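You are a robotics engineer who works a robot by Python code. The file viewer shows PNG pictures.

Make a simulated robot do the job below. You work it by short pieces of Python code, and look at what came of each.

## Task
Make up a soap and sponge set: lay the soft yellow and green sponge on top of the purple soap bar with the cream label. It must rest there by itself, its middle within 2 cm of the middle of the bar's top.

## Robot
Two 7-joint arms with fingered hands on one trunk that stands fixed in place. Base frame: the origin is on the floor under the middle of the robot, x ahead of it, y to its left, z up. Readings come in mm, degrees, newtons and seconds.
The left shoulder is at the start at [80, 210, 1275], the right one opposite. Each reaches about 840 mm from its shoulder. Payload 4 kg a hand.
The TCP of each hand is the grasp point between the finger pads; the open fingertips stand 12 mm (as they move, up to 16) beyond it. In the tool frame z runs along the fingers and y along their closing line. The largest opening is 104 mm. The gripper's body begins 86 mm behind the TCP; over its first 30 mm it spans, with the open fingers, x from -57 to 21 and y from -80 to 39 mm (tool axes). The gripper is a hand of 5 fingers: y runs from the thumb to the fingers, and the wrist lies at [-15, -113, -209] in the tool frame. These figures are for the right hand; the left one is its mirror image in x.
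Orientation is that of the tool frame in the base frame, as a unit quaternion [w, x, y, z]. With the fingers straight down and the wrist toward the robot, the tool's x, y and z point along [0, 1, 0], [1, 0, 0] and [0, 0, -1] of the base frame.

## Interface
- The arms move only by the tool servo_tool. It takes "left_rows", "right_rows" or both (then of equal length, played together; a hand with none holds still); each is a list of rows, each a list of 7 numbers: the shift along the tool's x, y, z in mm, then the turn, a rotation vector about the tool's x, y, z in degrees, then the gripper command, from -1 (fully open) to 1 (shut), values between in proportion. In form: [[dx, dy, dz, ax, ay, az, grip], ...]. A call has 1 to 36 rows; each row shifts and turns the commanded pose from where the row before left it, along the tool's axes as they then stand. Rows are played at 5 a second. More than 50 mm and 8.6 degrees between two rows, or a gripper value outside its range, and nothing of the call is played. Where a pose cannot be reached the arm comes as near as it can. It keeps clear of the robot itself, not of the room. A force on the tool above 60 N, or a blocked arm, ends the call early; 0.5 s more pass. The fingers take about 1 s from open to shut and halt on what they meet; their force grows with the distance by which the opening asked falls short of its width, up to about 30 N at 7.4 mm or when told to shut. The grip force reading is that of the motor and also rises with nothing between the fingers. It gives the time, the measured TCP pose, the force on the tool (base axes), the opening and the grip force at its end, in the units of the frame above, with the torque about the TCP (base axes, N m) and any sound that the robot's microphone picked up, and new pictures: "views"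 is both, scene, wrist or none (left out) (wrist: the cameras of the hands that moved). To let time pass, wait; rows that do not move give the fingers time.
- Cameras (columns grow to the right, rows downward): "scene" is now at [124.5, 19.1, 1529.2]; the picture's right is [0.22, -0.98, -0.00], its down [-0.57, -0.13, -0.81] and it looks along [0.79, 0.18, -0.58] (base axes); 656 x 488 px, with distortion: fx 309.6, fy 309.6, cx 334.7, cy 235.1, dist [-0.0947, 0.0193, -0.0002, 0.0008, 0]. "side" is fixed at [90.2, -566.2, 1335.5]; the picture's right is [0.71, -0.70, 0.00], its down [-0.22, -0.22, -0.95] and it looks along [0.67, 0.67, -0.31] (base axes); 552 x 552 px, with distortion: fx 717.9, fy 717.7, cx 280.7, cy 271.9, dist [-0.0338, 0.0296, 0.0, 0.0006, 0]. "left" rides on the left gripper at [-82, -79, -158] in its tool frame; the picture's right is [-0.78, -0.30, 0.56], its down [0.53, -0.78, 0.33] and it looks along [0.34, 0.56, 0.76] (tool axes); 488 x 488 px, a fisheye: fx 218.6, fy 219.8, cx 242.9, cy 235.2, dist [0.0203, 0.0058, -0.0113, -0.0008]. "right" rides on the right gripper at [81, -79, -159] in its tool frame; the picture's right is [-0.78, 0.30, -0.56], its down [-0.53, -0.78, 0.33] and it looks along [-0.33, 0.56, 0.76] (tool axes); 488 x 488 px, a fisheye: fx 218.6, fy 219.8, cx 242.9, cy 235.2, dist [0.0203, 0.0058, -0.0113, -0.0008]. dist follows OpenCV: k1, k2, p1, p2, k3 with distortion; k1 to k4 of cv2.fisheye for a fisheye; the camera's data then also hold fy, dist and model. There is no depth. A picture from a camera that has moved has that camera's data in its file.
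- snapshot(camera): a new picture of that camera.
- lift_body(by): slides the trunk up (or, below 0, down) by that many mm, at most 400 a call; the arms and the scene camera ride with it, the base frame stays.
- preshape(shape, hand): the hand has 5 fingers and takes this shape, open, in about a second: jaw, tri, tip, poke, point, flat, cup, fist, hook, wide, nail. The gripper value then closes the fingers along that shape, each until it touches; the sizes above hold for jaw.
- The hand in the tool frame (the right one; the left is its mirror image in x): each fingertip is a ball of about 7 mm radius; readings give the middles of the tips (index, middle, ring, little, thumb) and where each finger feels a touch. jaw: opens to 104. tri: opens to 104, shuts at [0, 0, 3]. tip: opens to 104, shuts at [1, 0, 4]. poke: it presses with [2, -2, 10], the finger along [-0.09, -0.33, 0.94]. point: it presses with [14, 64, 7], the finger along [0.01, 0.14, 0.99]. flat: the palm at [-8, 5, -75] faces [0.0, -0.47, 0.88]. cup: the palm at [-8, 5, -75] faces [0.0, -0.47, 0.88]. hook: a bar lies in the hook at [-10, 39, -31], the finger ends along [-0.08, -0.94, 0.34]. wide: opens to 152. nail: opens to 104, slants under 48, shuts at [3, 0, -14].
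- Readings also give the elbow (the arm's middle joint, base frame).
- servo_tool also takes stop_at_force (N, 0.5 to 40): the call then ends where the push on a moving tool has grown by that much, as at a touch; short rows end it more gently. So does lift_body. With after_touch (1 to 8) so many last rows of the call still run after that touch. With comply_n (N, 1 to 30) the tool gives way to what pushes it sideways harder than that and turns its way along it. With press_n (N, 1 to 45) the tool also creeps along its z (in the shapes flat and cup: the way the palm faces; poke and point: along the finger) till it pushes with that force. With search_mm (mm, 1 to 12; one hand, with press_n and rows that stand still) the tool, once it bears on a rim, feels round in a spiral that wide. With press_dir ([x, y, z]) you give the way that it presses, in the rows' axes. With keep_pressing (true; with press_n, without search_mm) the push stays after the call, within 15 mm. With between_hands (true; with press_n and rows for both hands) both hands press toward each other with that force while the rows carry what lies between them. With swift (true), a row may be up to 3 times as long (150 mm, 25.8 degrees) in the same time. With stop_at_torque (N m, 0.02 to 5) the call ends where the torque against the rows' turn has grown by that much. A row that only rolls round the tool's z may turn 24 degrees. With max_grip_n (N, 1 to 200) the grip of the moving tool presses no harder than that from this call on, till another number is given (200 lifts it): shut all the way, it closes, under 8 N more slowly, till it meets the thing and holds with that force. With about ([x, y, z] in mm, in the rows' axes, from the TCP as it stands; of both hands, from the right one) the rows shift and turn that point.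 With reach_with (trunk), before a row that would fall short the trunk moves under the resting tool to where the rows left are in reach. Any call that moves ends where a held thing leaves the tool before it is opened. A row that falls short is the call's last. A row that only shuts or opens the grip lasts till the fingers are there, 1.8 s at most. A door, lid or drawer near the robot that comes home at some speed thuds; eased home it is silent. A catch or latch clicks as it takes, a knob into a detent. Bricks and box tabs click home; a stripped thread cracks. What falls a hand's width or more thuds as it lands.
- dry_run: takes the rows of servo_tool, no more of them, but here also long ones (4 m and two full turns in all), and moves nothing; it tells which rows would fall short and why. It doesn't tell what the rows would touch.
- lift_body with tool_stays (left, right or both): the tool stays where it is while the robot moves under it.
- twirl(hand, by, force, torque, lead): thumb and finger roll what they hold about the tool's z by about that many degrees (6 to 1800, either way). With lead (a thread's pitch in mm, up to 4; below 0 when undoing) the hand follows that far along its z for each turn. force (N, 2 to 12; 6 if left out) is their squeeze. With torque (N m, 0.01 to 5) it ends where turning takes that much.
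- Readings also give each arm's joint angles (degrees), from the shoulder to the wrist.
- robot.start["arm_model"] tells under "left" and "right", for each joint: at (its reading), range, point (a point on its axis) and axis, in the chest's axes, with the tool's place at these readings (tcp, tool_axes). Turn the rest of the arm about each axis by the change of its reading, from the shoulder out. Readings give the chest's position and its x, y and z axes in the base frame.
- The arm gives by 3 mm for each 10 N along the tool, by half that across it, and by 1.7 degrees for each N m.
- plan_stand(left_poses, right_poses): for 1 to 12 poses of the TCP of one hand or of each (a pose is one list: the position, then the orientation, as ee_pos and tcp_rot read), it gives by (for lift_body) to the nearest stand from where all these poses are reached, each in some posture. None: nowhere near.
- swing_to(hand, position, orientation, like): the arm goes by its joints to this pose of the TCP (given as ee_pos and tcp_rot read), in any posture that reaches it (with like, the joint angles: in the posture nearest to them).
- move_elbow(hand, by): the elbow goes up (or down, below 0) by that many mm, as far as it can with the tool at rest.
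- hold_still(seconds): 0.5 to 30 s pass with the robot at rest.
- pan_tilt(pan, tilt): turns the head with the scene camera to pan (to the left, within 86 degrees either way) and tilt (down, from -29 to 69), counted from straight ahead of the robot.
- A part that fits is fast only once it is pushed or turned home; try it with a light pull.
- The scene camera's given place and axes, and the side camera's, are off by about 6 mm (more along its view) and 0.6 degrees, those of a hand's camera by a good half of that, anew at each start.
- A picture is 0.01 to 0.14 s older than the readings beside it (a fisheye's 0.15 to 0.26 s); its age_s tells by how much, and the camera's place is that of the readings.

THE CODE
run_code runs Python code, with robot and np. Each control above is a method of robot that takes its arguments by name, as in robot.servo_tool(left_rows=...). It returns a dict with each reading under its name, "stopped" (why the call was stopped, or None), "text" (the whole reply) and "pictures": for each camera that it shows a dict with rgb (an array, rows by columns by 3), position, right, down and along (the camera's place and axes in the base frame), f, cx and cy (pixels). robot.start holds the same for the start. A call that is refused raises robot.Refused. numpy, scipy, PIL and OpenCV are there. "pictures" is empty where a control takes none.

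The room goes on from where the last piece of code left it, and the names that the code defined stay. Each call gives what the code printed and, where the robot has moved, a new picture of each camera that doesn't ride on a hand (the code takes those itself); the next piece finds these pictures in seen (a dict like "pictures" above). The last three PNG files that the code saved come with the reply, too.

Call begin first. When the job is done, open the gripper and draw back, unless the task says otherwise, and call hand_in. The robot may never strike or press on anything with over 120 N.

Request:
begin()

```text
The code runs in /workdir/runs/start0.
t: 0.0
left_ee_pos: [488.6, 96.8, 1198.6]
left_tcp_rot: [0.0, 0.707, 0.707, -0.001]
left_force: [0.1, 0.5, 0.6]
left_moment: [-0.02, -0.01, -0.03]
left_finger_gap: 103.8
left_gripper_force: 0.0
left_shape: jaw
left_fingertips: [[-5.6, 58.2, 2.4], [10.6, 59.0, 3.7], [27.9, 60.7, 0.2], [42.6, 57.0, -19.5], [0.2, -58.3, 2.1]]
left_joint angles: [-46.0, 68.6, 32.3, 104.5, -49.0, -115.4, -20.2]
left_elbow: [261.7, 6.1, 1148.3]
right_ee_pos: [534.5, -253.4, 1117.6]
right_tcp_rot: [-0.001, 0.707, 0.707, 0.0]
right_force: [-0.2, 0.0, 0.7]
right_moment: [-0.02, -0.02, 0.01]
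right_finger_gap: 103.5
right_gripper_force: 0.0
right_shape: jaw
right_fingertips: [[6.4, 57.7, 2.8], [-11.0, 59.4, 3.9], [-28.0, 59.2, -0.2], [-42.3, 56.4, -19.2], [-0.2, -59.2, 1.2]]
right_joint angles: [21.8, 49.0, -15.3, 101.9, 17.4, -111.0, 4.2]
right_elbow: [276.8, -292.5, 1064.5]
trunk travel left (down, up): [-650.0, 190.0]
chest position: [4.3, -1.8, 1275.5]
chest axes: [[1.0, 0.0004, -0.0028], [-0.0004, 1.0, 0.0009], [0.0028, -0.0009, 1.0]]
head pan, tilt: [12.7, 35.6]
at 0 s; pictures: scene, side
```

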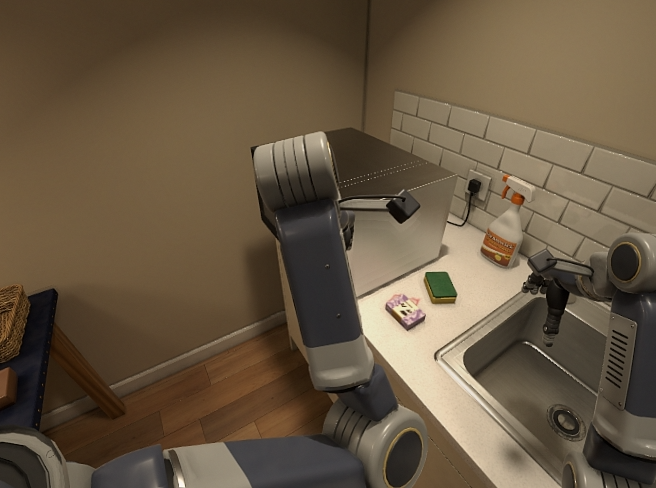

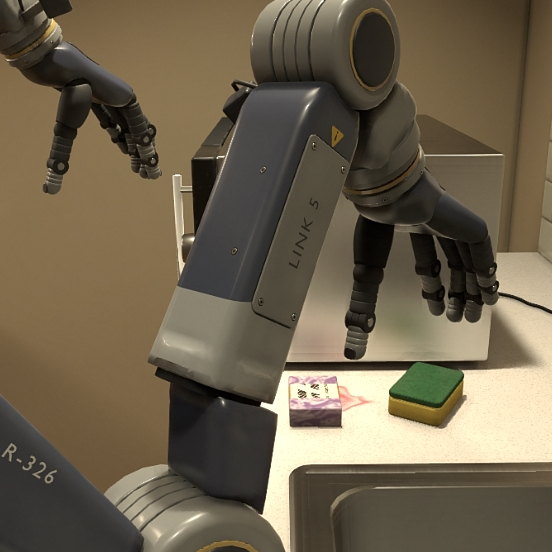

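```python
import numpy as np, cv2
from PIL import Image
print(robot.start.keys())
for k,v in robot.start['pictures'].items():
    print(k,{a:b for a,b in v.items() if a!='rgb'})
print(robot.start['arm_model'])
P0=robot.start['pictures']
def crop(p,x0,y0,x1,y1,s,name):
    im=Image.fromarray(p['rgb'][y0:y1,x0:x1]).resize(((x1-x0)*s,(y1-y0)*s),Image.BICUBIC); im.save(name)
crop(P0['scene'],360,250,480,350,8,'a.png')
crop(P0['side'],270,340,490,450,5,'b.png')
r=robot.snapshot(camera='right'); print(r.keys())
l=robot.snapshot(camera='left')
Image.fromarray(np.hstack([l['pictures']['left']['rgb'],r['pictures']['right']['rgb']])).save('c.png')
```

```text
dict_keys(['stopped', 'text', 't', 'left_ee_pos', 'left_tcp_rot', 'left_force', 'left_moment', 'left_finger_gap', 'left_gripper_force', 'left_shape', 'left_fingertips', 'left_joint angles', 'left_elbow', 'right_ee_pos', 'right_tcp_rot', 'right_force', 'right_moment', 'right_finger_gap', 'right_gripper_force', 'right_shape', 'right_fingertips', 'right_joint angles', 'right_elbow', 'trunk travel left (down, up)', 'chest position', 'chest axes', 'head pan, tilt', 'pictures', 'arm_model'])
scene {'position': array([ 124.5,   19.1, 1529.2]), 'right': array([ 0.2211, -0.9753, -0.0015]), 'down': array([-0.5699, -0.1279, -0.8117]), 'along': array([ 0.7914,  0.1803, -0.5841]), 'f': 309.6, 'cx': 334.7, 'cy': 235.1, 'fy': 309.6, 'dist': array([-0.0947,  0.0193, -0.0002,  0.0008,  0.    ]), 'model': 'radial', 'age_s': 0.035}
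right {'position': array([ 456.6, -173.2, 1277.1]), 'right': array([ 0.2972, -0.7769,  0.5551]), 'down': array([-0.7771, -0.5346, -0.3322]), 'along': array([ 0.5548, -0.3327, -0.7625]), 'f': 218.6, 'cx': 242.9, 'cy': 235.2, 'fy': 219.8, 'dist': array([ 0.0203,  0.0058, -0.0113, -0.0008]), 'model': 'fisheye', 'age_s': 0.203}
left {'position': array([ 408.6,   15.9, 1357.1]), 'right': array([-0.2955, -0.7763, -0.5568]), 'down': array([-0.7779,  0.5338, -0.3315]), 'along': array([ 0.5545,  0.3351, -0.7617]), 'f': 218.6, 'cx': 242.9, 'cy': 235.2, 'fy': 219.8, 'dist': array([ 0.0203,  0.0058, -0.0113, -0.0008]), 'model': 'fisheye', 'age_s': 0.219}
side {'position': array([  90.2, -566.2, 1335.5]), 'right': array([ 0.7099, -0.7043,  0.    ]), 'down': array([-0.2184, -0.2201, -0.9507]), 'along': array([ 0.6696,  0.6749, -0.3101]), 'f': 717.9, 'cx': 280.7, 'cy': 271.9, 'fy': 717.7, 'dist': array([-0.0338,  0.0296,  0.    ,  0.0006,  0.    ]), 'model': 'radial', 'age_s': 0.085}
{'left': {'at': [-45.98, 68.6, 32.26, 104.54, -49.01, -115.45, -20.23], 'range': [[-107.0, 107.0], [-66.0, 124.0], [-147.0, 147.0], [2.0, 147.0], [-164.0, 164.0], [-115.0, 115.0], [-172.0, 172.0]], 'point': [[76.3, 211.2, 70.1], [76.5, 211.2, 0.1], [134.8, 150.9, -32.5], [259.0, 7.2, -124.4], [283.2, 49.5, -39.3], [367.7, 113.4, 135.1], [410.1, 113.3, 79.3]], 'axis': [[-0.0028, 0.0009, 1.0], [-0.7191, -0.6949, -0.0014], [-0.648, 0.6699, 0.3624], [-0.4741, -0.7272, 0.4963], [-0.4143, -0.3132, -0.8546], [0.2754, -0.9381, 0.2103], [-0.6053, 0.0007, 0.796]], 'slides': [False, False, False, False, False, False, False], 'tcp': [482.1, 98.2, -73.7], 'tool_axes': [[-0.0002, 1.0, -0.001], [1.0, 0.0002, 0.0044], [0.0044, -0.001, -1.0]]}, 'right': {'at': [21.76, 49.04, -15.26, 101.85, 17.39, -111.01, 4.17], 'range':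 [[-107.0, 107.0], [-66.0, 124.0], [-147.0, 147.0], [2.0, 147.0], [-164.0, 164.0], [-115.0, 115.0], [-172.0, 172.0]], 'point': [[76.3, -208.8, 70.5], [76.5, -208.8, 0.5], [139.8, -234.1, -58.3], [273.8, -293.2, -210.1], [307.5, -281.2, -118.8], [414.4, -267.3, 54.4], [456.8, -267.3, -1.3]], 'axis': [[0.0028, -0.0009, -1.0], [-0.3707, -0.9288, -0.0002], [0.7032, -0.2805, -0.6533], [-0.1979, -0.9598, 0.1991], [0.5239, 0.0681, 0.8491], [0.0587, -0.9973, 0.0438], [0.6055, 0.0007, -0.7958]], 'slides': [False, False, False, False, False, False, False], 'tcp': [528.8, -252.2, -154.3], 'tool_axes': [[-0.0008, 1.0, 0.0003], [1.0, 0.0008, 0.0046], [0.0046, 0.0003, -1.0]]}}
dict_keys(['stopped', 'text', 'taken', 'pictures'])
at 0 s; pictures: a.png, b.png, c.png
```

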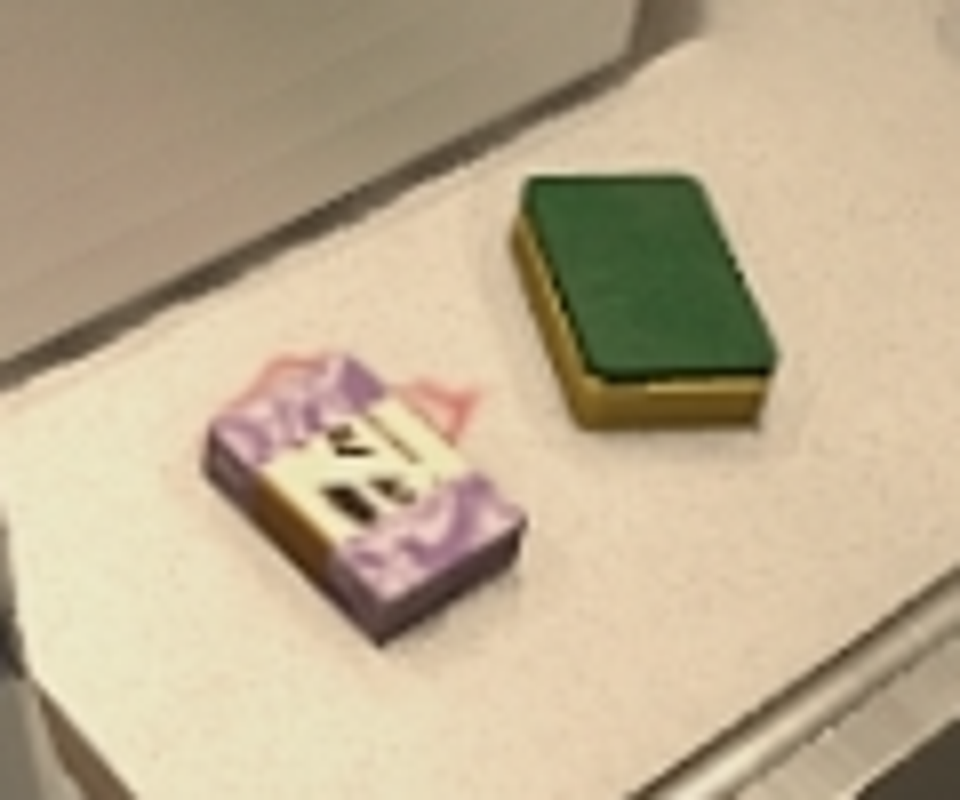

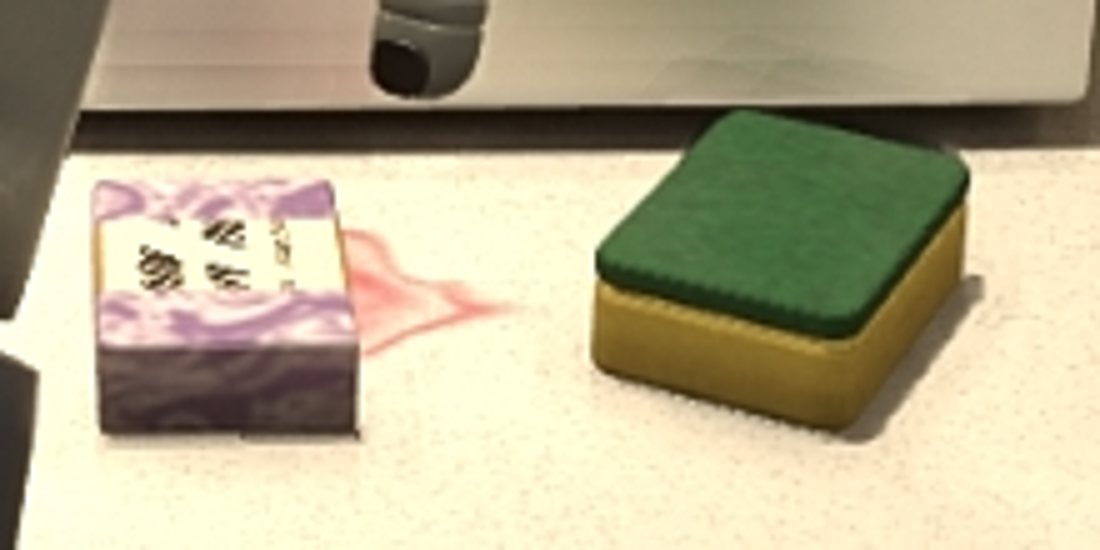

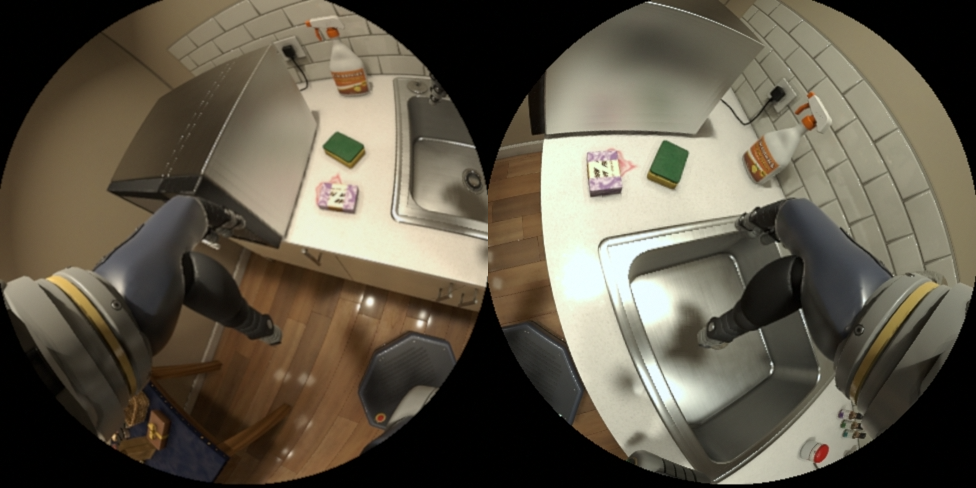

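```python
def K(p): return np.array([[p['f'],0,p['cx']],[0,p.get('fy',p['f']),p['cy']],[0,0,1.]])
def Rm(p): return np.array([p['right'],p['down'],p['along']],float)
def ray(p,u,v):
    pt=np.array([[[u,v]]],float)
    if p['model']=='fisheye': n=cv2.fisheye.undistortPoints(pt,K(p),np.array(p['dist'],float))[0,0]
    else: n=cv2.undistortPoints(pt,K(p),np.array(p['dist'],float))[0,0]
    d=Rm(p).T@np.array([n[0],n[1],1]); return np.array(p['position'],float),d/np.linalg.norm(d)
def proj(p,X):
    X=np.atleast_2d(np.array(X,float)); c=(X-p['position'])@Rm(p).T
    if p['model']=='fisheye': return cv2.fisheye.projectPoints(c[None],np.zeros(3),np.zeros(3),K(p),np.array(p['dist'],float))[0][0]
    return cv2.projectPoints(c,np.zeros(3),np.zeros(3),K(p),np.array(p['dist'],float))[0][:,0]
def tri(rs):
    A=np.zeros((3,3));b=np.zeros(3)
    for o,d in rs:
        M=np.eye(3)-np.outer(d,d);A+=M;b+=M@o
    X=np.linalg.solve(A,b)
    return X,[round(np.linalg.norm(np.cross(X-o,d)),1) for o,d in rs]
def onz(p,u,v,z):
    o,d=ray(p,u,v); return o+d*(z-o[2])/d[2]
np.set_printoptions(precision=1,suppress=True)
def A(x,y): return ray(P0['scene'],360+(x+.5)/8-.5,250+(y+.5)/8-.5)
def B(x,y): return ray(P0['side'],270+(x+.5)/5-.5,340+(y+.5)/5-.5)
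for n,a,b in [('soap nl',(383,600),(102,347)),('soap nr',(527,515),(358,343)),('soap fl',(207,425),(96,182)),('soap fr',(343,352),(331,180)),('soap nl bottom',(381,647),(102,435)),
  ('sp nl',(595,372),(592,262)),('sp nr',(782,365),(848,325)),('sp fl',(522,177),(732,107)),('sp fr',(697,175),(975,160)),('sp nl b',(582,430),(590,368))]:
    print(n,*tri([A(*a),B(*b)]))
PR=r['pictures']['right'];PL=l['pictures']['left']
crop(PR,80,120,220,220,7,'a.png');crop(PL,300,120,380,225,8,'b.png')
```

```text
soap nl [621.5 -46.3 925.5] [np.float64(0.2), np.float64(0.2)]
soap nr [662.7 -88.9 927.1] [np.float64(0.1), np.float64(0.1)]
soap fl [678.7  12.3 927.4] [np.float64(0.1), np.float64(0.1)]
soap fr [721.3 -29.1 927.1] [np.float64(0.4), np.float64(0.4)]
soap nl bottom [619.9 -48.5 904.4] [np.float64(0.9), np.float64(0.9)]
sp nl [ 722.9 -110.1  933.4] [np.float64(0.2), np.float64(0.2)]
sp nr [ 738.7 -171.4  933.8] [np.float64(0.5), np.float64(0.5)]
sp fl [812.2 -86.9 936.1] [np.float64(1.0), np.float64(1.0)]
sp fr [ 827.4 -149.1  936.4] [np.float64(1.8), np.float64(1.8)]
sp nl b [ 723.1 -111.2  905.3] [np.float64(0.1), np.float64(0.1)]
at 0 s; pictures: a.png, b.png
```

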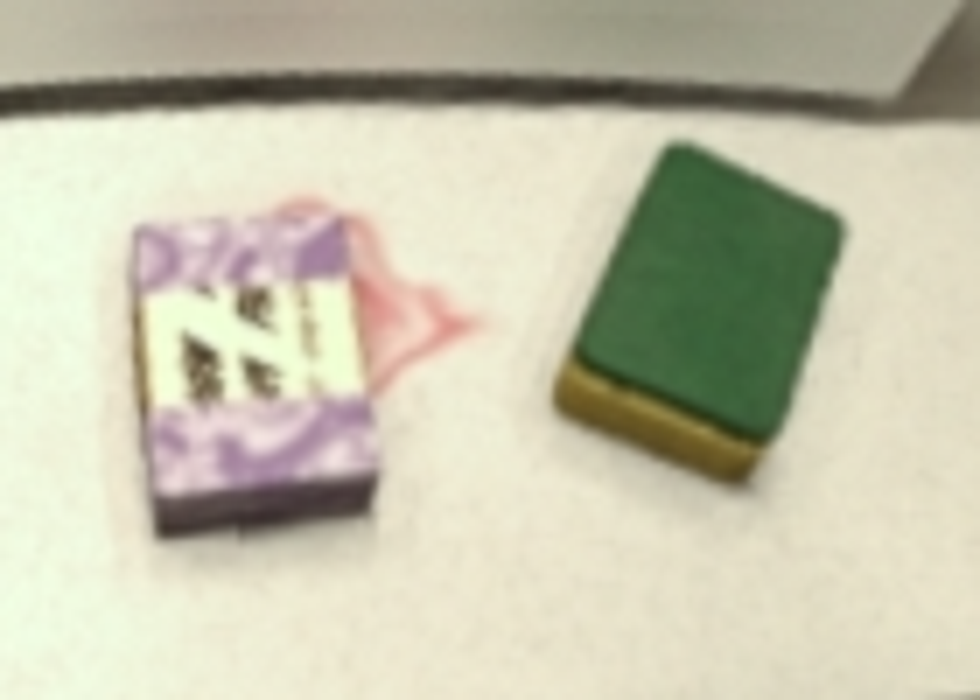

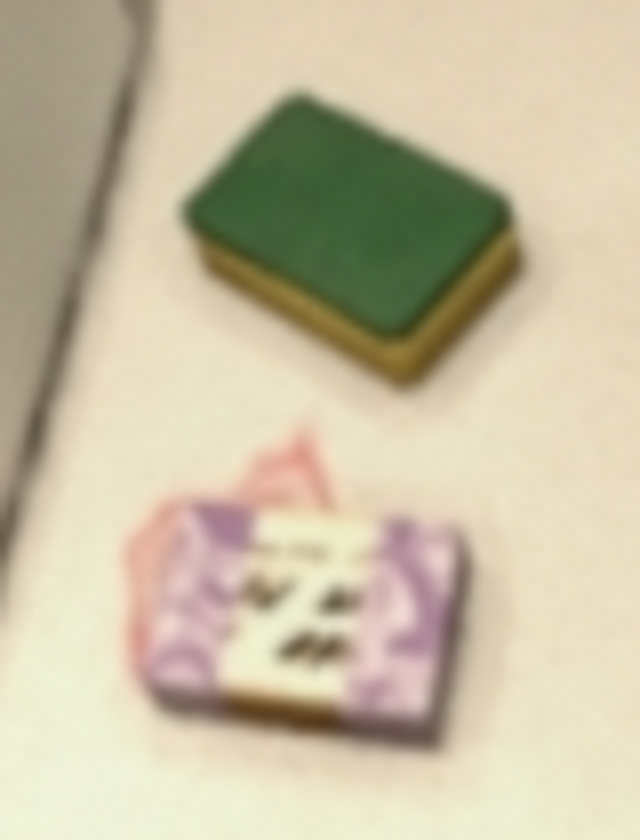

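```python
def C(x,y): return ray(PR,80+(x+.5)/7-.5,120+(y+.5)/7-.5)
def D(x,y): return ray(PL,300+(x+.5)/8-.5,120+(y+.5)/8-.5)
for n,a,b,c,d in [('soap nl',(383,600),(102,347),(155,500),(425,722)),('soap nr',(527,515),(358,343),(380,472),(455,522)),('soap fl',(207,425),(96,182),(135,224),(145,685)),('soap fr',(343,352),(331,180),(345,213),(185,497)),
  ('sp nl',(595,372),(592,262),(572,352),(393,335)),('sp nr',(782,365),(848,325),(772,440),(520,205)),('sp fl',(522,177),(732,107),(675,135),(175,212)),('sp fr',(697,175),(975,160),(853,218),(297,85))]:
    print(n,*tri([A(*a),B(*b),C(*c),D(*d)]), tri([C(*c),D(*d)])[0])
S=P0['scene'];SD=P0['side']
print('mw rear bottom',tri([ray(S,439,257),ray(SD,487,360),ray(PR,696-488,133),ray(PL,319,122)]))
print('mw rear top',tri([ray(S,456,175),ray(SD,503,155),ray(PR,763-488,46),ray(PL,273,44)]))
print('mw front bottom',tri([ray(PR,546-488,133),ray(PL,281,243)]))
print('mw front top',tri([ray(SD,222,155),ray(PL,203,174)]))
print('bottle',tri([ray(S,499,262),ray(PR,762-488,176),ray(PL,353,91)]), tri([ray(S,520,185),ray(PR,812-488,108),ray(PL,326,22)]))
Image.fromarray(PL['rgb']).resize((976,976),Image.BICUBIC).save('a.png')
Image.fromarray(PR['rgb']).resize((976,976),Image.BICUBIC).save('b.png')
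Image.fromarray(S['rgb']).resize((1312,976),Image.BICUBIC).save('c.png')
```

```text
soap nl [618.1 -49.5 927. ] [np.float64(3.9), np.float64(0.8), np.float64(3.0), np.float64(3.5)] [619.  -51.1 922.4]
soap nr [660.6 -91.2 928. ] [np.float64(2.8), np.float64(0.8), np.float64(2.7), np.float64(1.9)] [662.6 -92.9 923.5]
soap fl [676.3   9.  928.5] [np.float64(3.4), np.float64(1.0), np.float64(3.9), np.float64(4.7)] [676.3   7.  927.5]
soap fr [719.6 -32.6 928.5] [np.float64(3.7), np.float64(1.5), np.float64(3.9), np.float64(3.1)] [720.7 -35.  927. ]
sp nl [ 720.2 -112.6  935.2] [np.float64(3.1), np.float64(0.4), np.float64(2.7), np.float64(2.8)] [ 720.3 -114.4  934.6]
sp nr [ 734.7 -173.2  935.7] [np.float64(3.0), np.float64(1.2), np.float64(2.5), np.float64(4.2)] [ 734.  -174.4  934.8]
sp fl [809.1 -90.  937.6] [np.float64(3.8), np.float64(1.3), np.float64(4.5), np.float64(4.1)] [811.5 -92.3 934.5]
sp fr [ 823.8 -151.7  938.6] [np.float64(3.9), np.float64(1.6), np.float64(4.1), np.float64(4.0)] [ 823.6 -153.5  938.4]
mw rear bottom (array([ 903.7, -137.7,  925.2]), [np.float64(5.5), np.float64(1.1), np.float64(5.1), np.float64(5.5)])
mw rear top (array([ 904.5, -132. , 1195.1]), [np.float64(7.0), np.float64(4.4), np.float64(3.0), np.float64(6.7)])
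mw front bottom (array([669.7, 131.5, 895.9]), [np.float64(8.8), np.float64(8.8)])
mw front top (array([ 655.5,  110.1, 1196.3]), [np.float64(4.5), np.float64(4.5)])
bottle (array([1086.9, -395. ,  804.2]), [np.float64(13.0), np.float64(17.9), np.float64(5.9)]) (array([ 930.3, -297.2, 1167.1]), [np.float64(8.2), np.float64(5.9), np.float64(4.8)])
at 0 s; pictures: a.png, b.png, c.png
```

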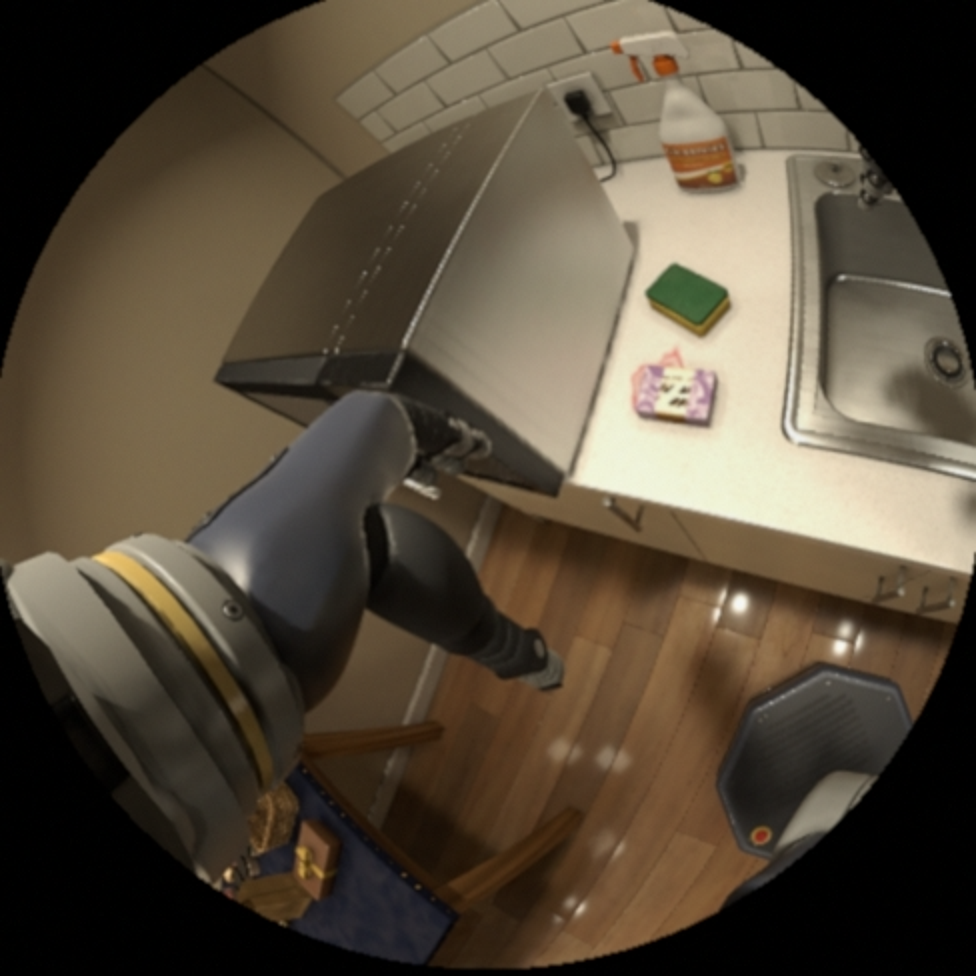

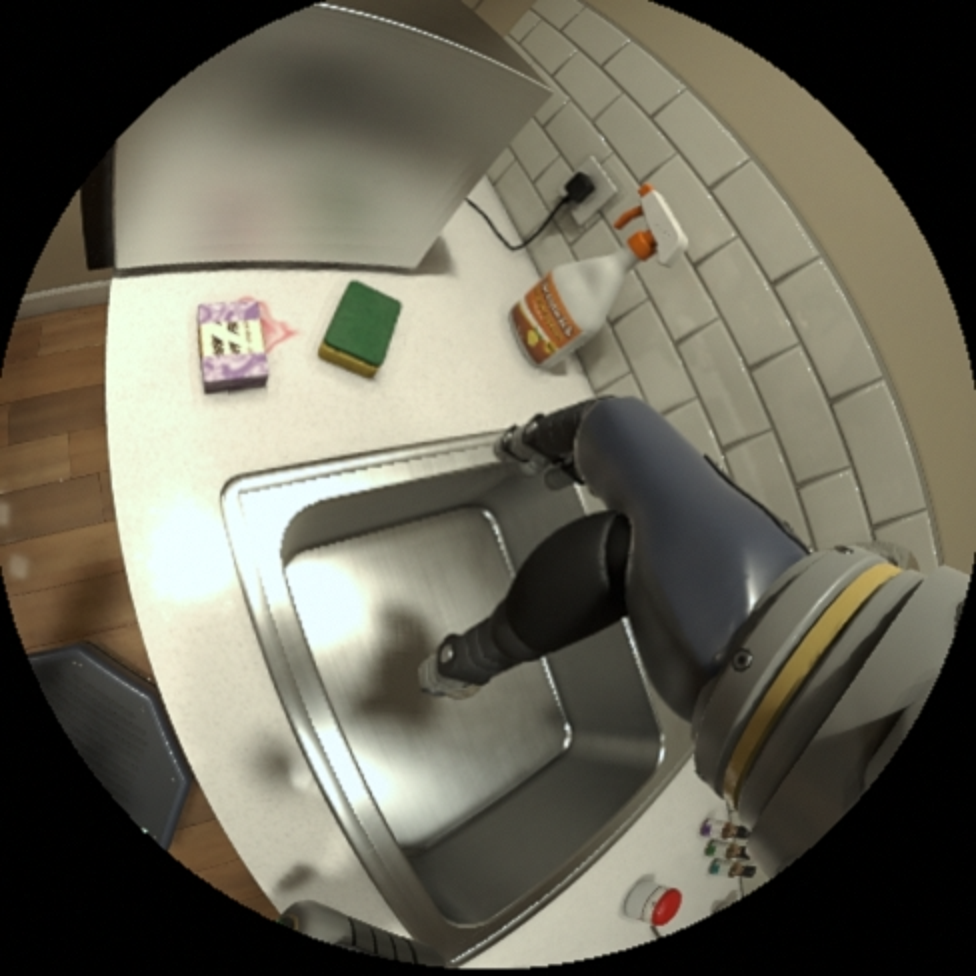

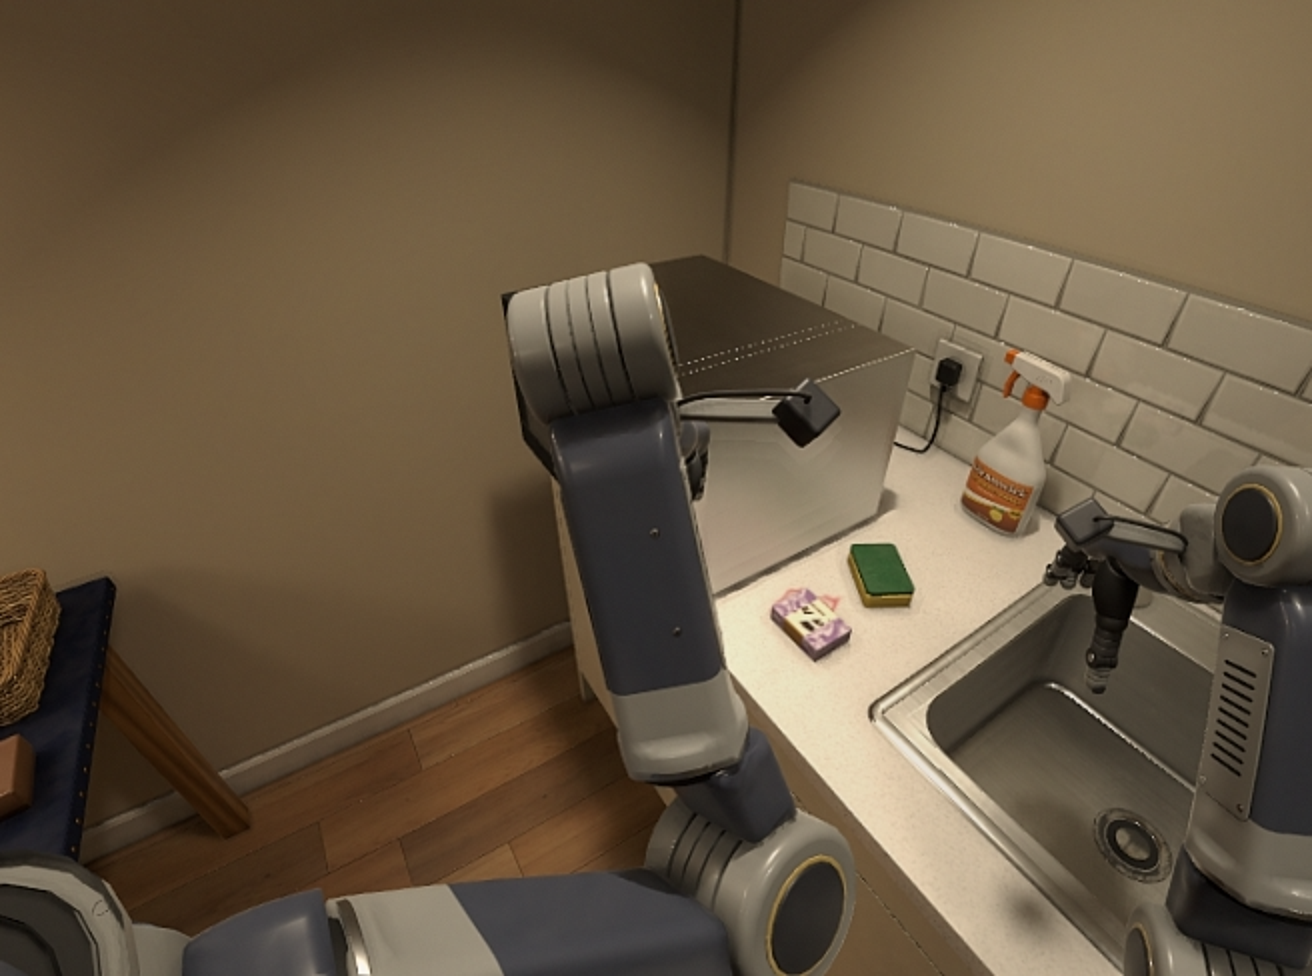

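```python
from scipy.spatial.transform import Rotation as Ro
def q2R(q): return Ro.from_quat([q[1],q[2],q[3],q[0]]).as_matrix()
def R2q(R):
    x,y,z,w=Ro.from_matrix(R).as_quat(); return [float(w),float(x),float(y),float(z)]
R0=np.array([[0,1,0],[1,0,0],[0,0,-1.]]).T
def ori(yaw,tilt=0): return Ro.from_euler('z',yaw,degrees=True).as_matrix()@Ro.from_euler('y',-tilt,degrees=True).as_matrix()@R0
st=robot.start
def rows_to(p0,Ra,p1,Rb,g,step=25,astep=5,n=None):
    p0=np.array(p0,float);p1=np.array(p1,float)
    rv=Ro.from_matrix(Ra.T@Rb).as_rotvec()
    if n is None: n=int(max(1,np.ceil(np.linalg.norm(p1-p0)/step),np.ceil(np.degrees(np.linalg.norm(rv))/astep)))
    rows=[];R=Ra.copy()
    for i in range(n):
        rows.append([float(v) for v in list(R.T@(p1-p0)/n)+list(np.degrees(rv)/n)+[g]])
        R=R@Ro.from_rotvec(rv/n).as_matrix()
    return rows
def show(s,h='right'):
    print('stopped',s['stopped'],{k[len(h)+1:]:v for k,v in s.items() if k.startswith(h)}, s.get('chest position'))
print(ori(14,5))
for t in (0,4,8):
    print(t,robot.plan_stand(right_poses=[[772,-127,920]+R2q(ori(14,t)),[772,-127,1000]+R2q(ori(14,t)),[666,-37,945]+R2q(ori(45,t))])['text'])
rows=rows_to(st['right_ee_pos'],q2R(st['right_tcp_rot']),[710,-150,1085],ori(14,4),-1)
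print(robot.dry_run(right_rows=rows)['text'])
```

```text
[[-0.2  1.   0.1]
 [ 1.   0.2  0. ]
 [ 0.   0.1 -1. ]]
0 by: None
4 by: None
8 by: -100.0
every row is in reach
right fingertips at the last pose, as now bent (base frame): [[764.0, -130.0, 1087.0], [769.0, -146.0, 1086.0], [773.0, -162.0, 1090.0], [773.0, -178.0, 1109.0], [652.0, -164.0, 1079.0]]
at 0 s; pictures: scene, side
```

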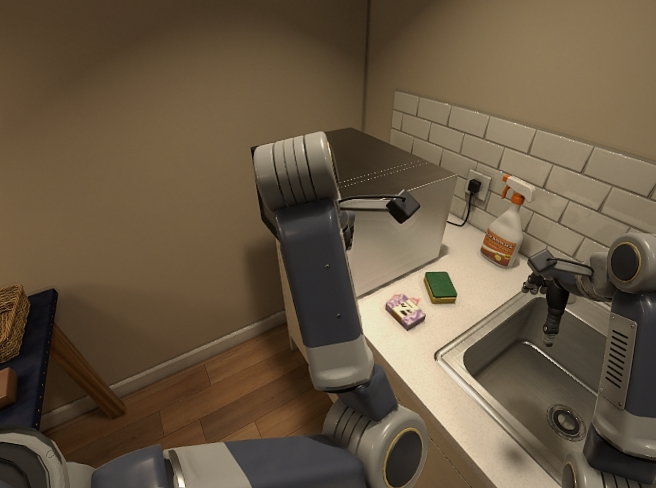

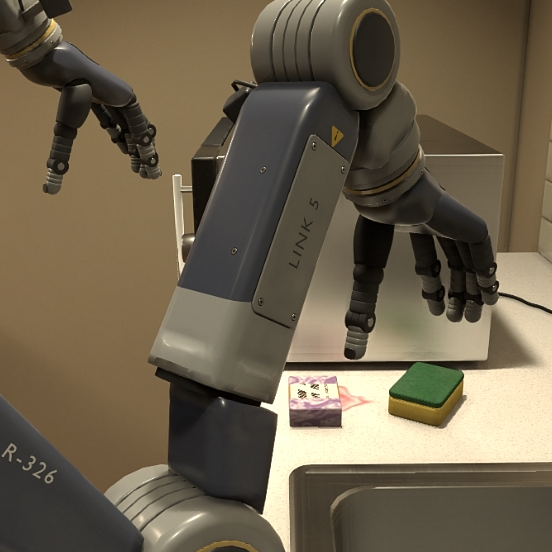

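```python
for t in (0,2,4,6,8):
    print(t,[robot.plan_stand(right_poses=[[772,-127,z]+R2q(ori(14,t))])['text'] for z in (920,960)])
rows=rows_to(st['right_ee_pos'],q2R(st['right_tcp_rot']),[772,-127,1060],ori(14,0),-1)
print(robot.dry_run(right_rows=rows)['text'])
rows=rows_to(st['right_ee_pos'],q2R(st['right_tcp_rot']),[772,-127,1060],ori(14,4),-1)
print(robot.dry_run(right_rows=rows)['text'])
rows=rows_to(st['right_ee_pos'],q2R(st['right_tcp_rot']),[772,-127,1000],ori(14,4),-1)
print(robot.dry_run(right_rows=rows)['text'])
rows=rows_to(st['right_ee_pos'],q2R(st['right_tcp_rot']),[772,-127,1000],ori(14,6),-1)
print(robot.dry_run(right_rows=rows)['text'])
```

```text
0 ['by: None', 'by: None']
2 ['by: None', 'by: None']
4 ['by: None', 'by: None']
6 ['by: -100.0', 'by: -100.0']
8 ['by: -100.0', 'by: -100.0']
every row is in reach
right fingertips at the last pose, as now bent (base frame): [[826.0, -107.0, 1058.0], [831.0, -123.0, 1057.0], [835.0, -139.0, 1061.0], [837.0, -154.0, 1080.0], [714.0, -141.0, 1059.0]]
every row is in reach
right fingertips at the last pose, as now bent (base frame): [[826.0, -107.0, 1062.0], [831.0, -123.0, 1061.0], [835.0, -139.0, 1065.0], [836.0, -155.0, 1084.0], [714.0, -141.0, 1055.0]]
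every row is in reach
right fingertips at the last pose, as now bent (base frame): [[826.0, -107.0, 1002.0], [831.0, -123.0, 1001.0], [835.0, -139.0, 1005.0], [836.0, -155.0, 1024.0], [715.0, -141.0, 995.0]]
every row is in reach
right fingertips at the last pose, as now bent (base frame): [[826.0, -107.0, 1004.0], [831.0, -123.0, 1003.0], [835.0, -139.0, 1007.0], [835.0, -155.0, 1026.0], [714.0, -141.0, 992.0]]
at 0 s; pictures: scene, side
```

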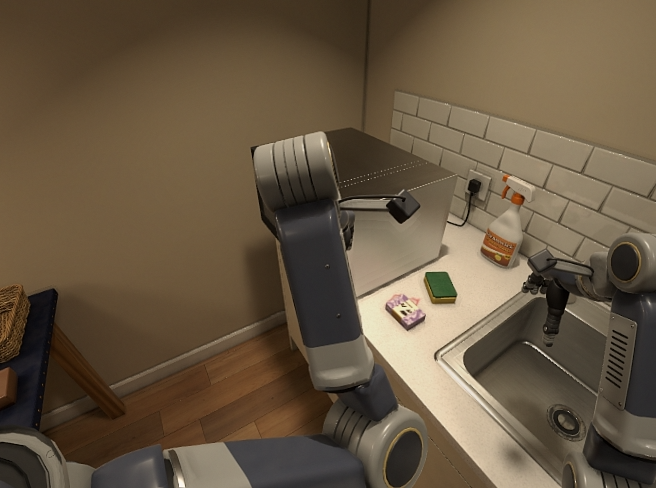

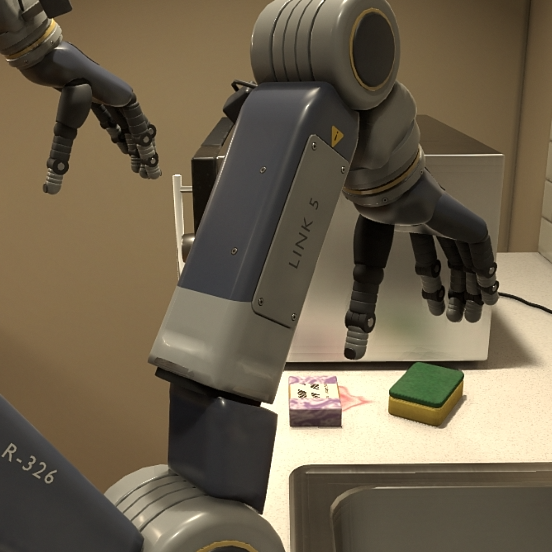

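```python
def go(p,R,g,step=25,astep=5,n=None,views='none',**kw):
    global st
    rows=rows_to(st['right_ee_pos'],q2R(st['right_tcp_rot']),p,R,g,step,astep,n)
    st=robot.servo_tool(right_rows=rows,views=views,**kw); show(st); return st
go([700,-160,1130],ori(14,4),-1,step=20)
st=robot.lift_body(by=-100); show(st); print(st['text'])
r=robot.snapshot(camera='right'); Image.fromarray(r['pictures']['right']['rgb']).resize((976,976),Image.BICUBIC).save('a.png')
```

```text
stopped None {'ee_pos': [699.6, -158.8, 1132.1], 'tcp_rot': [0.022, 0.616, 0.787, 0.028], 'force': [0.4, -0.4, 0.7], 'moment': [0.02, -0.01, 0.01], 'finger_gap': 103.6, 'gripper_force': 0.1, 'shape': 'jaw', 'fingertips': [[6.4, 57.7, 2.8], [-11.0, 59.4, 3.9], [-28.0, 59.2, -0.2], [-42.3, 56.4, -19.2], [-0.2, -59.2, 1.2]], 'joint angles': [7.5, 67.8, -16.3, 60.2, 21.3, -84.5, -3.4], 'elbow': [346.3, -251.0, 1145.3], "joints allow a turn about the tool's z of": [90.0, -60.0]} [4.8, -1.5, 1275.5]
stopped None {'ee_pos': [701.1, -158.2, 1031.8], 'tcp_rot': [0.022, 0.616, 0.787, 0.028], 'force': [-0.7, 0.4, 0.1], 'moment': [0.04, -0.01, -0.02], 'finger_gap': 103.6, 'gripper_force': 0.0, 'shape': 'jaw', 'fingertips': [[6.4, 57.7, 2.8], [-11.0, 59.4, 3.9], [-28.0, 59.2, -0.2], [-42.3, 56.4, -19.2], [-0.2, -59.2, 1.2]], 'joint angles': [7.7, 68.0, -16.9, 59.9, 21.8, -84.3, -3.1], 'elbow': [350.7, -253.9, 1046.9]} [4.0, -0.4, 1176.0]
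t: 5.1
left_ee_pos: [488.6, 96.7, 1099.4]
left_tcp_rot: [-0.001, 0.707, 0.707, 0.0]
left_force: [0.8, 1.2, 0.8]
left_moment: [-0.01, -0.01, 0.02]
left_finger_gap: 103.8
left_gripper_force: 0.2
left_shape: jaw
left_fingertips: [[-5.6, 58.2, 2.4], [10.6, 59.0, 3.7], [27.9, 60.7, 0.2], [42.6, 57.0, -19.5], [0.2, -58.3, 2.1]]
left_joint angles: [-46.0, 68.8, 32.2, 104.5, -49.2, -115.5, -20.3]
left_elbow: [262.4, 4.9, 1050.9]
right_ee_pos: [701.1, -158.2, 1031.8]
right_tcp_rot: [0.022, 0.616, 0.787, 0.028]
right_force: [-0.7, 0.4, 0.1]
right_moment: [0.04, -0.01, -0.02]
right_finger_gap: 103.6
right_gripper_force: 0.0
right_shape: jaw
right_fingertips: [[6.4, 57.7, 2.8], [-11.0, 59.4, 3.9], [-28.0, 59.2, -0.2], [-42.3, 56.4, -19.2], [-0.2, -59.2, 1.2]]
right_joint angles: [7.7, 68.0, -16.9, 59.9, 21.8, -84.3, -3.1]
right_elbow: [350.7, -253.9, 1046.9]
trunk travel left (down, up): [-550.0, 290.0]
chest position: [4.0, -0.4, 1176.0]
chest axes: [[1.0, 0.0, -0.003], [0.0, 1.0, 0.0006], [0.003, -0.0006, 1.0]]
head pan, tilt: [12.7, 35.6]
at 5 s; pictures: scene, side, a.png
```

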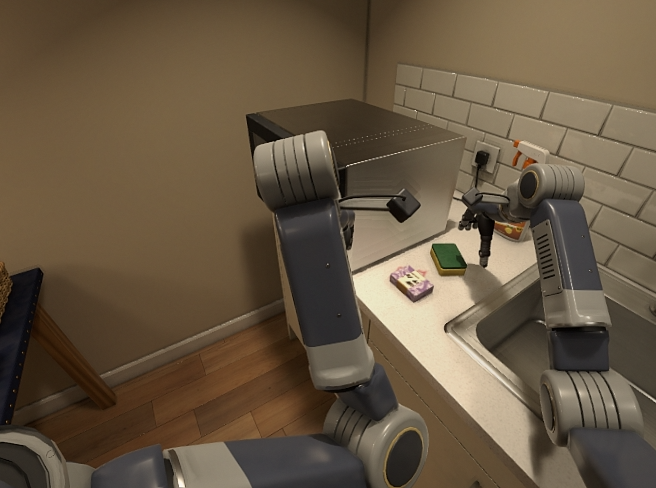

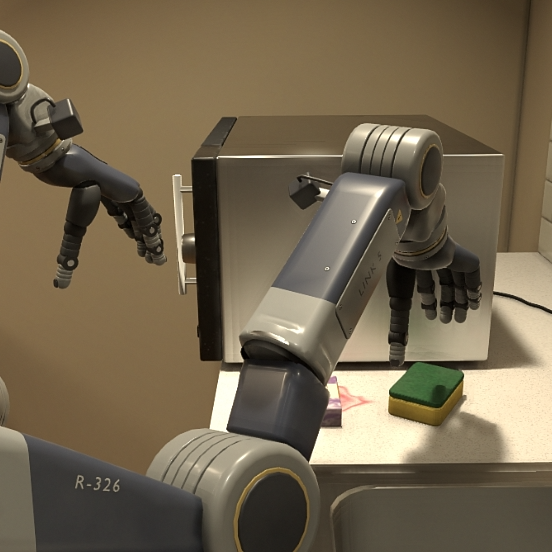

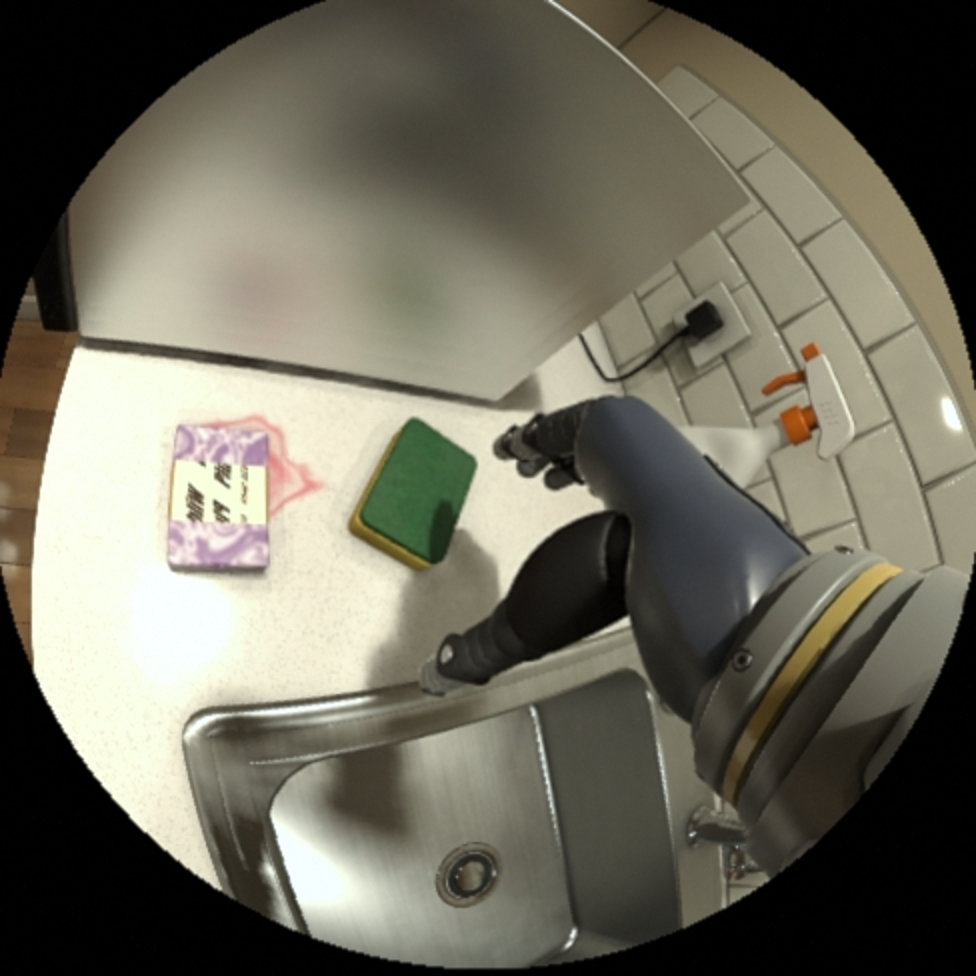

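```python
PR2=r['pictures']['right']
def green(p,roi=None):
    hsv=cv2.cvtColor(p['rgb'],cv2.COLOR_RGB2HSV)
    m=((hsv[...,0]>40)&(hsv[...,0]<85)&(hsv[...,1]>80)&(hsv[...,2]>30)).astype(np.uint8)
    n,lab,stt,_=cv2.connectedComponentsWithStats(m); i=1+np.argmax(stt[1:,4]); return (lab==i).astype(np.uint8)
def rect(p,z):
    m=green(p); c=max(cv2.findContours(m,cv2.RETR_EXTERNAL,cv2.CHAIN_APPROX_NONE)[0],key=len)[:,0]
    X=np.array([onz(p,u,v,z) for u,v in c])[:,:2]
    return cv2.minAreaRect(X.astype(np.float32))
for z in (930,933,936):
    for n,p in [('r1',PR),('r2',PR2),('l',PL),('s',S),('s2',seen['scene'])]:
        c,s,a=rect(p,z); print(z,n,np.round(c,1),np.round(s,1),round(a,1))
def E(x,y): return ray(PR2,(x+.5)/2-.5,(y+.5)/2-.5)
def F(x,y): return ray(PR,(x+.5)/2-.5,(y+.5)/2-.5)
print('mw rb',tri([E(497,401),F(415,268)]),'mw rt',tri([E(750,202),F(552,91)]),'mw fb',tri([E(79,335),F(116,267)]))
for z in (915,920): print([onz(PR2,x/2,y/2,z) for x,y in [(79,335),(200,352),(350,377),(497,401)]])
crop(PR2,70,190,260,300,6,'a.png')
```

```text
930 r1 [ 778.9 -133.2] [95.5 62.3] 13.9
930 r2 [ 777.5 -131.7] [97.3 65.1] 14.4
930 l [ 771.6 -133.3] [91.5 59.7] 14.4
930 s [ 778.5 -129.4] [93.6 61.8] 14.5
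930 s2 [ 779.  -129.5] [92.7 62.1] 12.6
933 r1 [ 776.1 -133.6] [94.7 61.7] 13.9
933 r2 [ 775.4 -131.3] [96.1 64.4] 14.4
933 l [ 769.1 -132.2] [90.9 59.3] 14.4
933 s [ 775.3 -128.7] [93.2 61.5] 14.5
933 s2 [ 775.1 -128.6] [92.1 61.7] 12.6
936 r1 [ 773.3 -133.9] [93.9 61.2] 13.9
936 r2 [ 773.2 -130.9] [95.  63.6] 14.4
936 l [ 766.5 -131.2] [90.2 58.9] 14.4
936 s [ 772.  -127.9] [92.7 61.1] 14.5
936 s2 [ 771.1 -127.7] [91.5 61.4] 12.6
mw rb (array([ 933. , -134.9,  905. ]), [np.float64(0.4), np.float64(0.4)]) mw rt (array([ 918.1, -133.9, 1195.6]), [np.float64(0.4), np.float64(0.4)]) mw fb (array([659.6, 107.9, 929.7]), [np.float64(0.8), np.float64(0.8)])
[array([663.6, 120.4, 915. ]), array([729.4,  51.4, 915. ]), array([811.9, -32.8, 915. ]), array([ 920.3, -134.2,  915. ])]
[array([662.3, 116.3, 920. ]), array([726.9,  48.6, 920. ]), array([807.9, -34.1, 920. ]), array([ 914.3, -133.6,  920. ])]
at 5 s; pictures: a.png
```

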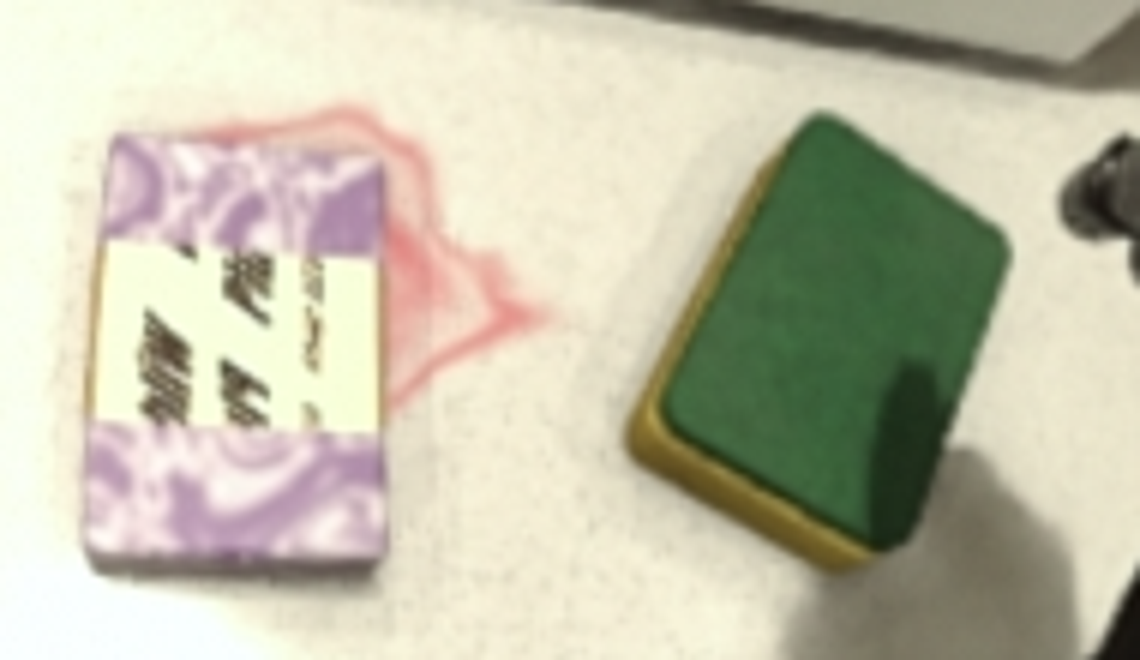

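```python
def G(x,y): return onz(PR2,70+(x+.5)/6-.5,190+(y+.5)/6-.5,927)
cs=np.array([G(114,133),G(385,157),G(387,558),G(82,548)]);print(cs,cs.mean(0))
st=robot.preshape(shape='wide',hand='right'); show(st)
st=robot.servo_tool(right_rows=[[0,0,0,0,0,0,-0.52]]*3,views='none'); show(st)
```

```text
[[678.8  10.5 927. ]
 [721.6 -31.  927. ]
 [660.6 -91.8 927. ]
 [618.8 -49.1 927. ]] [670.  -40.3 927. ]
stopped None {'ee_pos': [700.7, -158.6, 1031.4], 'tcp_rot': [0.021, 0.616, 0.787, 0.027], 'force': [0.3, -0.2, 0.6], 'moment': [-0.03, -0.02, 0.03], 'finger_gap': 150.6, 'gripper_force': 0.0, 'shape': 'wide', 'fingertips': [[5.5, 82.3, -13.4], [-10.4, 81.6, -11.8], [-28.1, 80.1, -14.6], [-45.5, 74.7, -33.9], [-1.7, -82.1, -15.3]], 'joint angles': [7.8, 67.9, -16.9, 60.1, 21.8, -84.4, -3.1], 'elbow': [348.1, -252.3, 1042.7]} [4.2, -0.4, 1176.0]
stopped None {'ee_pos': [700.7, -158.6, 1031.3], 'tcp_rot': [0.021, 0.616, 0.787, 0.027], 'force': [-0.4, 0.6, 0.4], 'mean force': [-0.12, 0.12, -0.17], 'moment': [0.01, 0.03, 0.0], 'finger_gap': 116.0, 'gripper_force': 0.0, 'shape': 'wide', 'fingertips': [[5.5, 64.4, -0.9], [-11.0, 65.1, 1.3], [-27.3, 65.9, -3.6], [-42.8, 62.1, -22.7], [-0.2, -65.0, -2.1]], 'joint angles': [7.8, 67.9, -16.9, 60.1, 21.8, -84.4, -3.1], 'elbow': [348.1, -252.3, 1042.7], "joints allow a turn about the tool's z of": [90.0, -60.0]} [4.1, -0.4, 1176.0]
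at 8 s; pictures: scene, side
```

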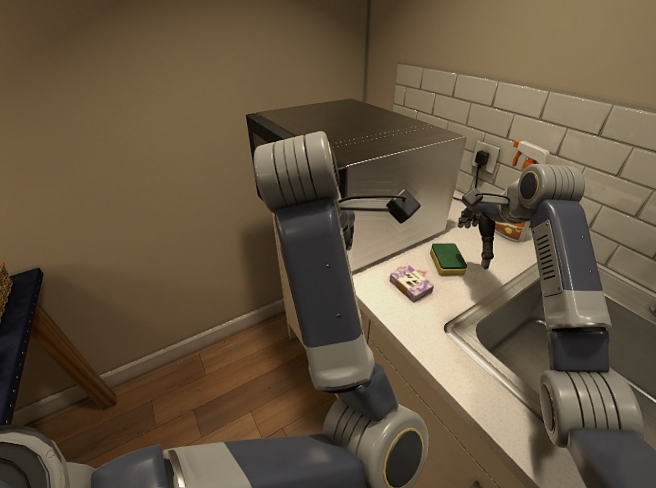

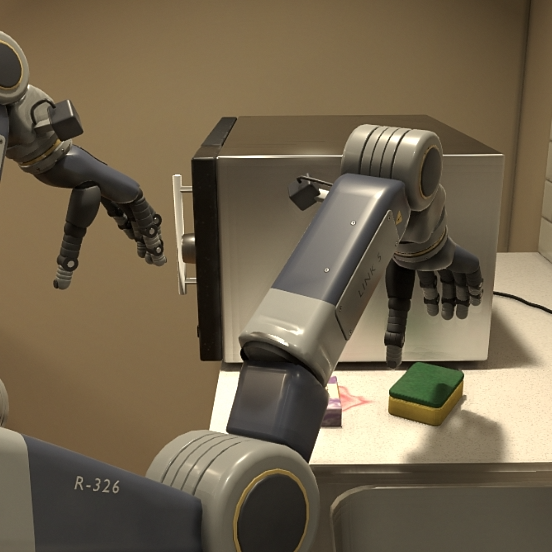

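```python
Rg=ori(14.3,3)
go([745,-140,985],Rg,-0.52,step=15)
go([773,-127,962],Rg,-0.52,step=8,stop_at_force=5)
r=robot.snapshot(camera='right'); PR3=r['pictures']['right']
Image.fromarray(PR3['rgb']).resize((976,976),Image.BICUBIC).save('a.png')
def tips(s):
    return np.array(s['right_ee_pos'])+np.array(s['right_fingertips'])@q2R(s['right_tcp_rot']).T
print(tips(st))
for z in (930,933,936):
    c,s,a=rect(PR3,z); print(z,np.round(c,1),np.round(s,1),round(a,1))
sd=robot.snapshot(camera='side')['pictures']['side']; crop(sd,330,250,530,450,4,'b.png')
```

```text
stopped None {'ee_pos': [745.3, -140.7, 985.2], 'tcp_rot': [0.015, 0.611, 0.791, 0.022], 'force': [0.3, -0.9, 2.1], 'moment': [0.02, 0.0, 0.02], 'finger_gap': 116.1, 'gripper_force': 0.0, 'shape': 'wide', 'fingertips': [[5.5, 64.4, -0.9], [-11.0, 65.1, 1.3], [-27.3, 65.9, -3.6], [-42.8, 62.1, -22.7], [-0.2, -65.0, -2.1]], 'joint angles': [3.7, 71.6, -17.0, 41.9, 21.7, -71.8, -6.0], 'elbow': [358.1, -237.2, 1062.1], "joints allow a turn about the tool's z of": [70.0, -40.0]} [4.3, -0.3, 1176.0]
stopped None {'ee_pos': [773.2, -126.5, 963.4], 'tcp_rot': [0.017, 0.615, 0.788, 0.019], 'force': [-0.1, -0.2, 0.5], 'moment': [0.03, 0.02, -0.03], 'finger_gap': 116.1, 'gripper_force': 0.1, 'shape': 'wide', 'fingertips': [[5.5, 64.4, -0.9], [-11.0, 65.1, 1.3], [-27.3, 65.9, -3.6], [-42.8, 62.1, -22.7], [-0.2, -65.0, -2.1]], 'joint angles': [0.0, 76.2, -17.0, 27.3, 21.3, -62.5, -7.0], 'elbow': [367.8, -214.3, 1085.9], "joints allow a turn about the tool's z of": [50.0, -20.0]} [4.4, -0.2, 1176.0]
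[[ 834.2 -105.5  967.6]
 [ 839.  -121.4  965.5]
 [ 843.5 -137.   970.4]
 [ 842.6 -153.2  989.4]
 [ 710.2 -142.5  962.2]]
930 [ 778.5 -134.8] [99.1 67.4] 13.9
933 [ 776.8 -133.8] [97.5 66.3] 13.9
936 [ 775.  -132.7] [95.9 65.2] 13.9
at 12 s; pictures: scene, side, a.png, b.png
```

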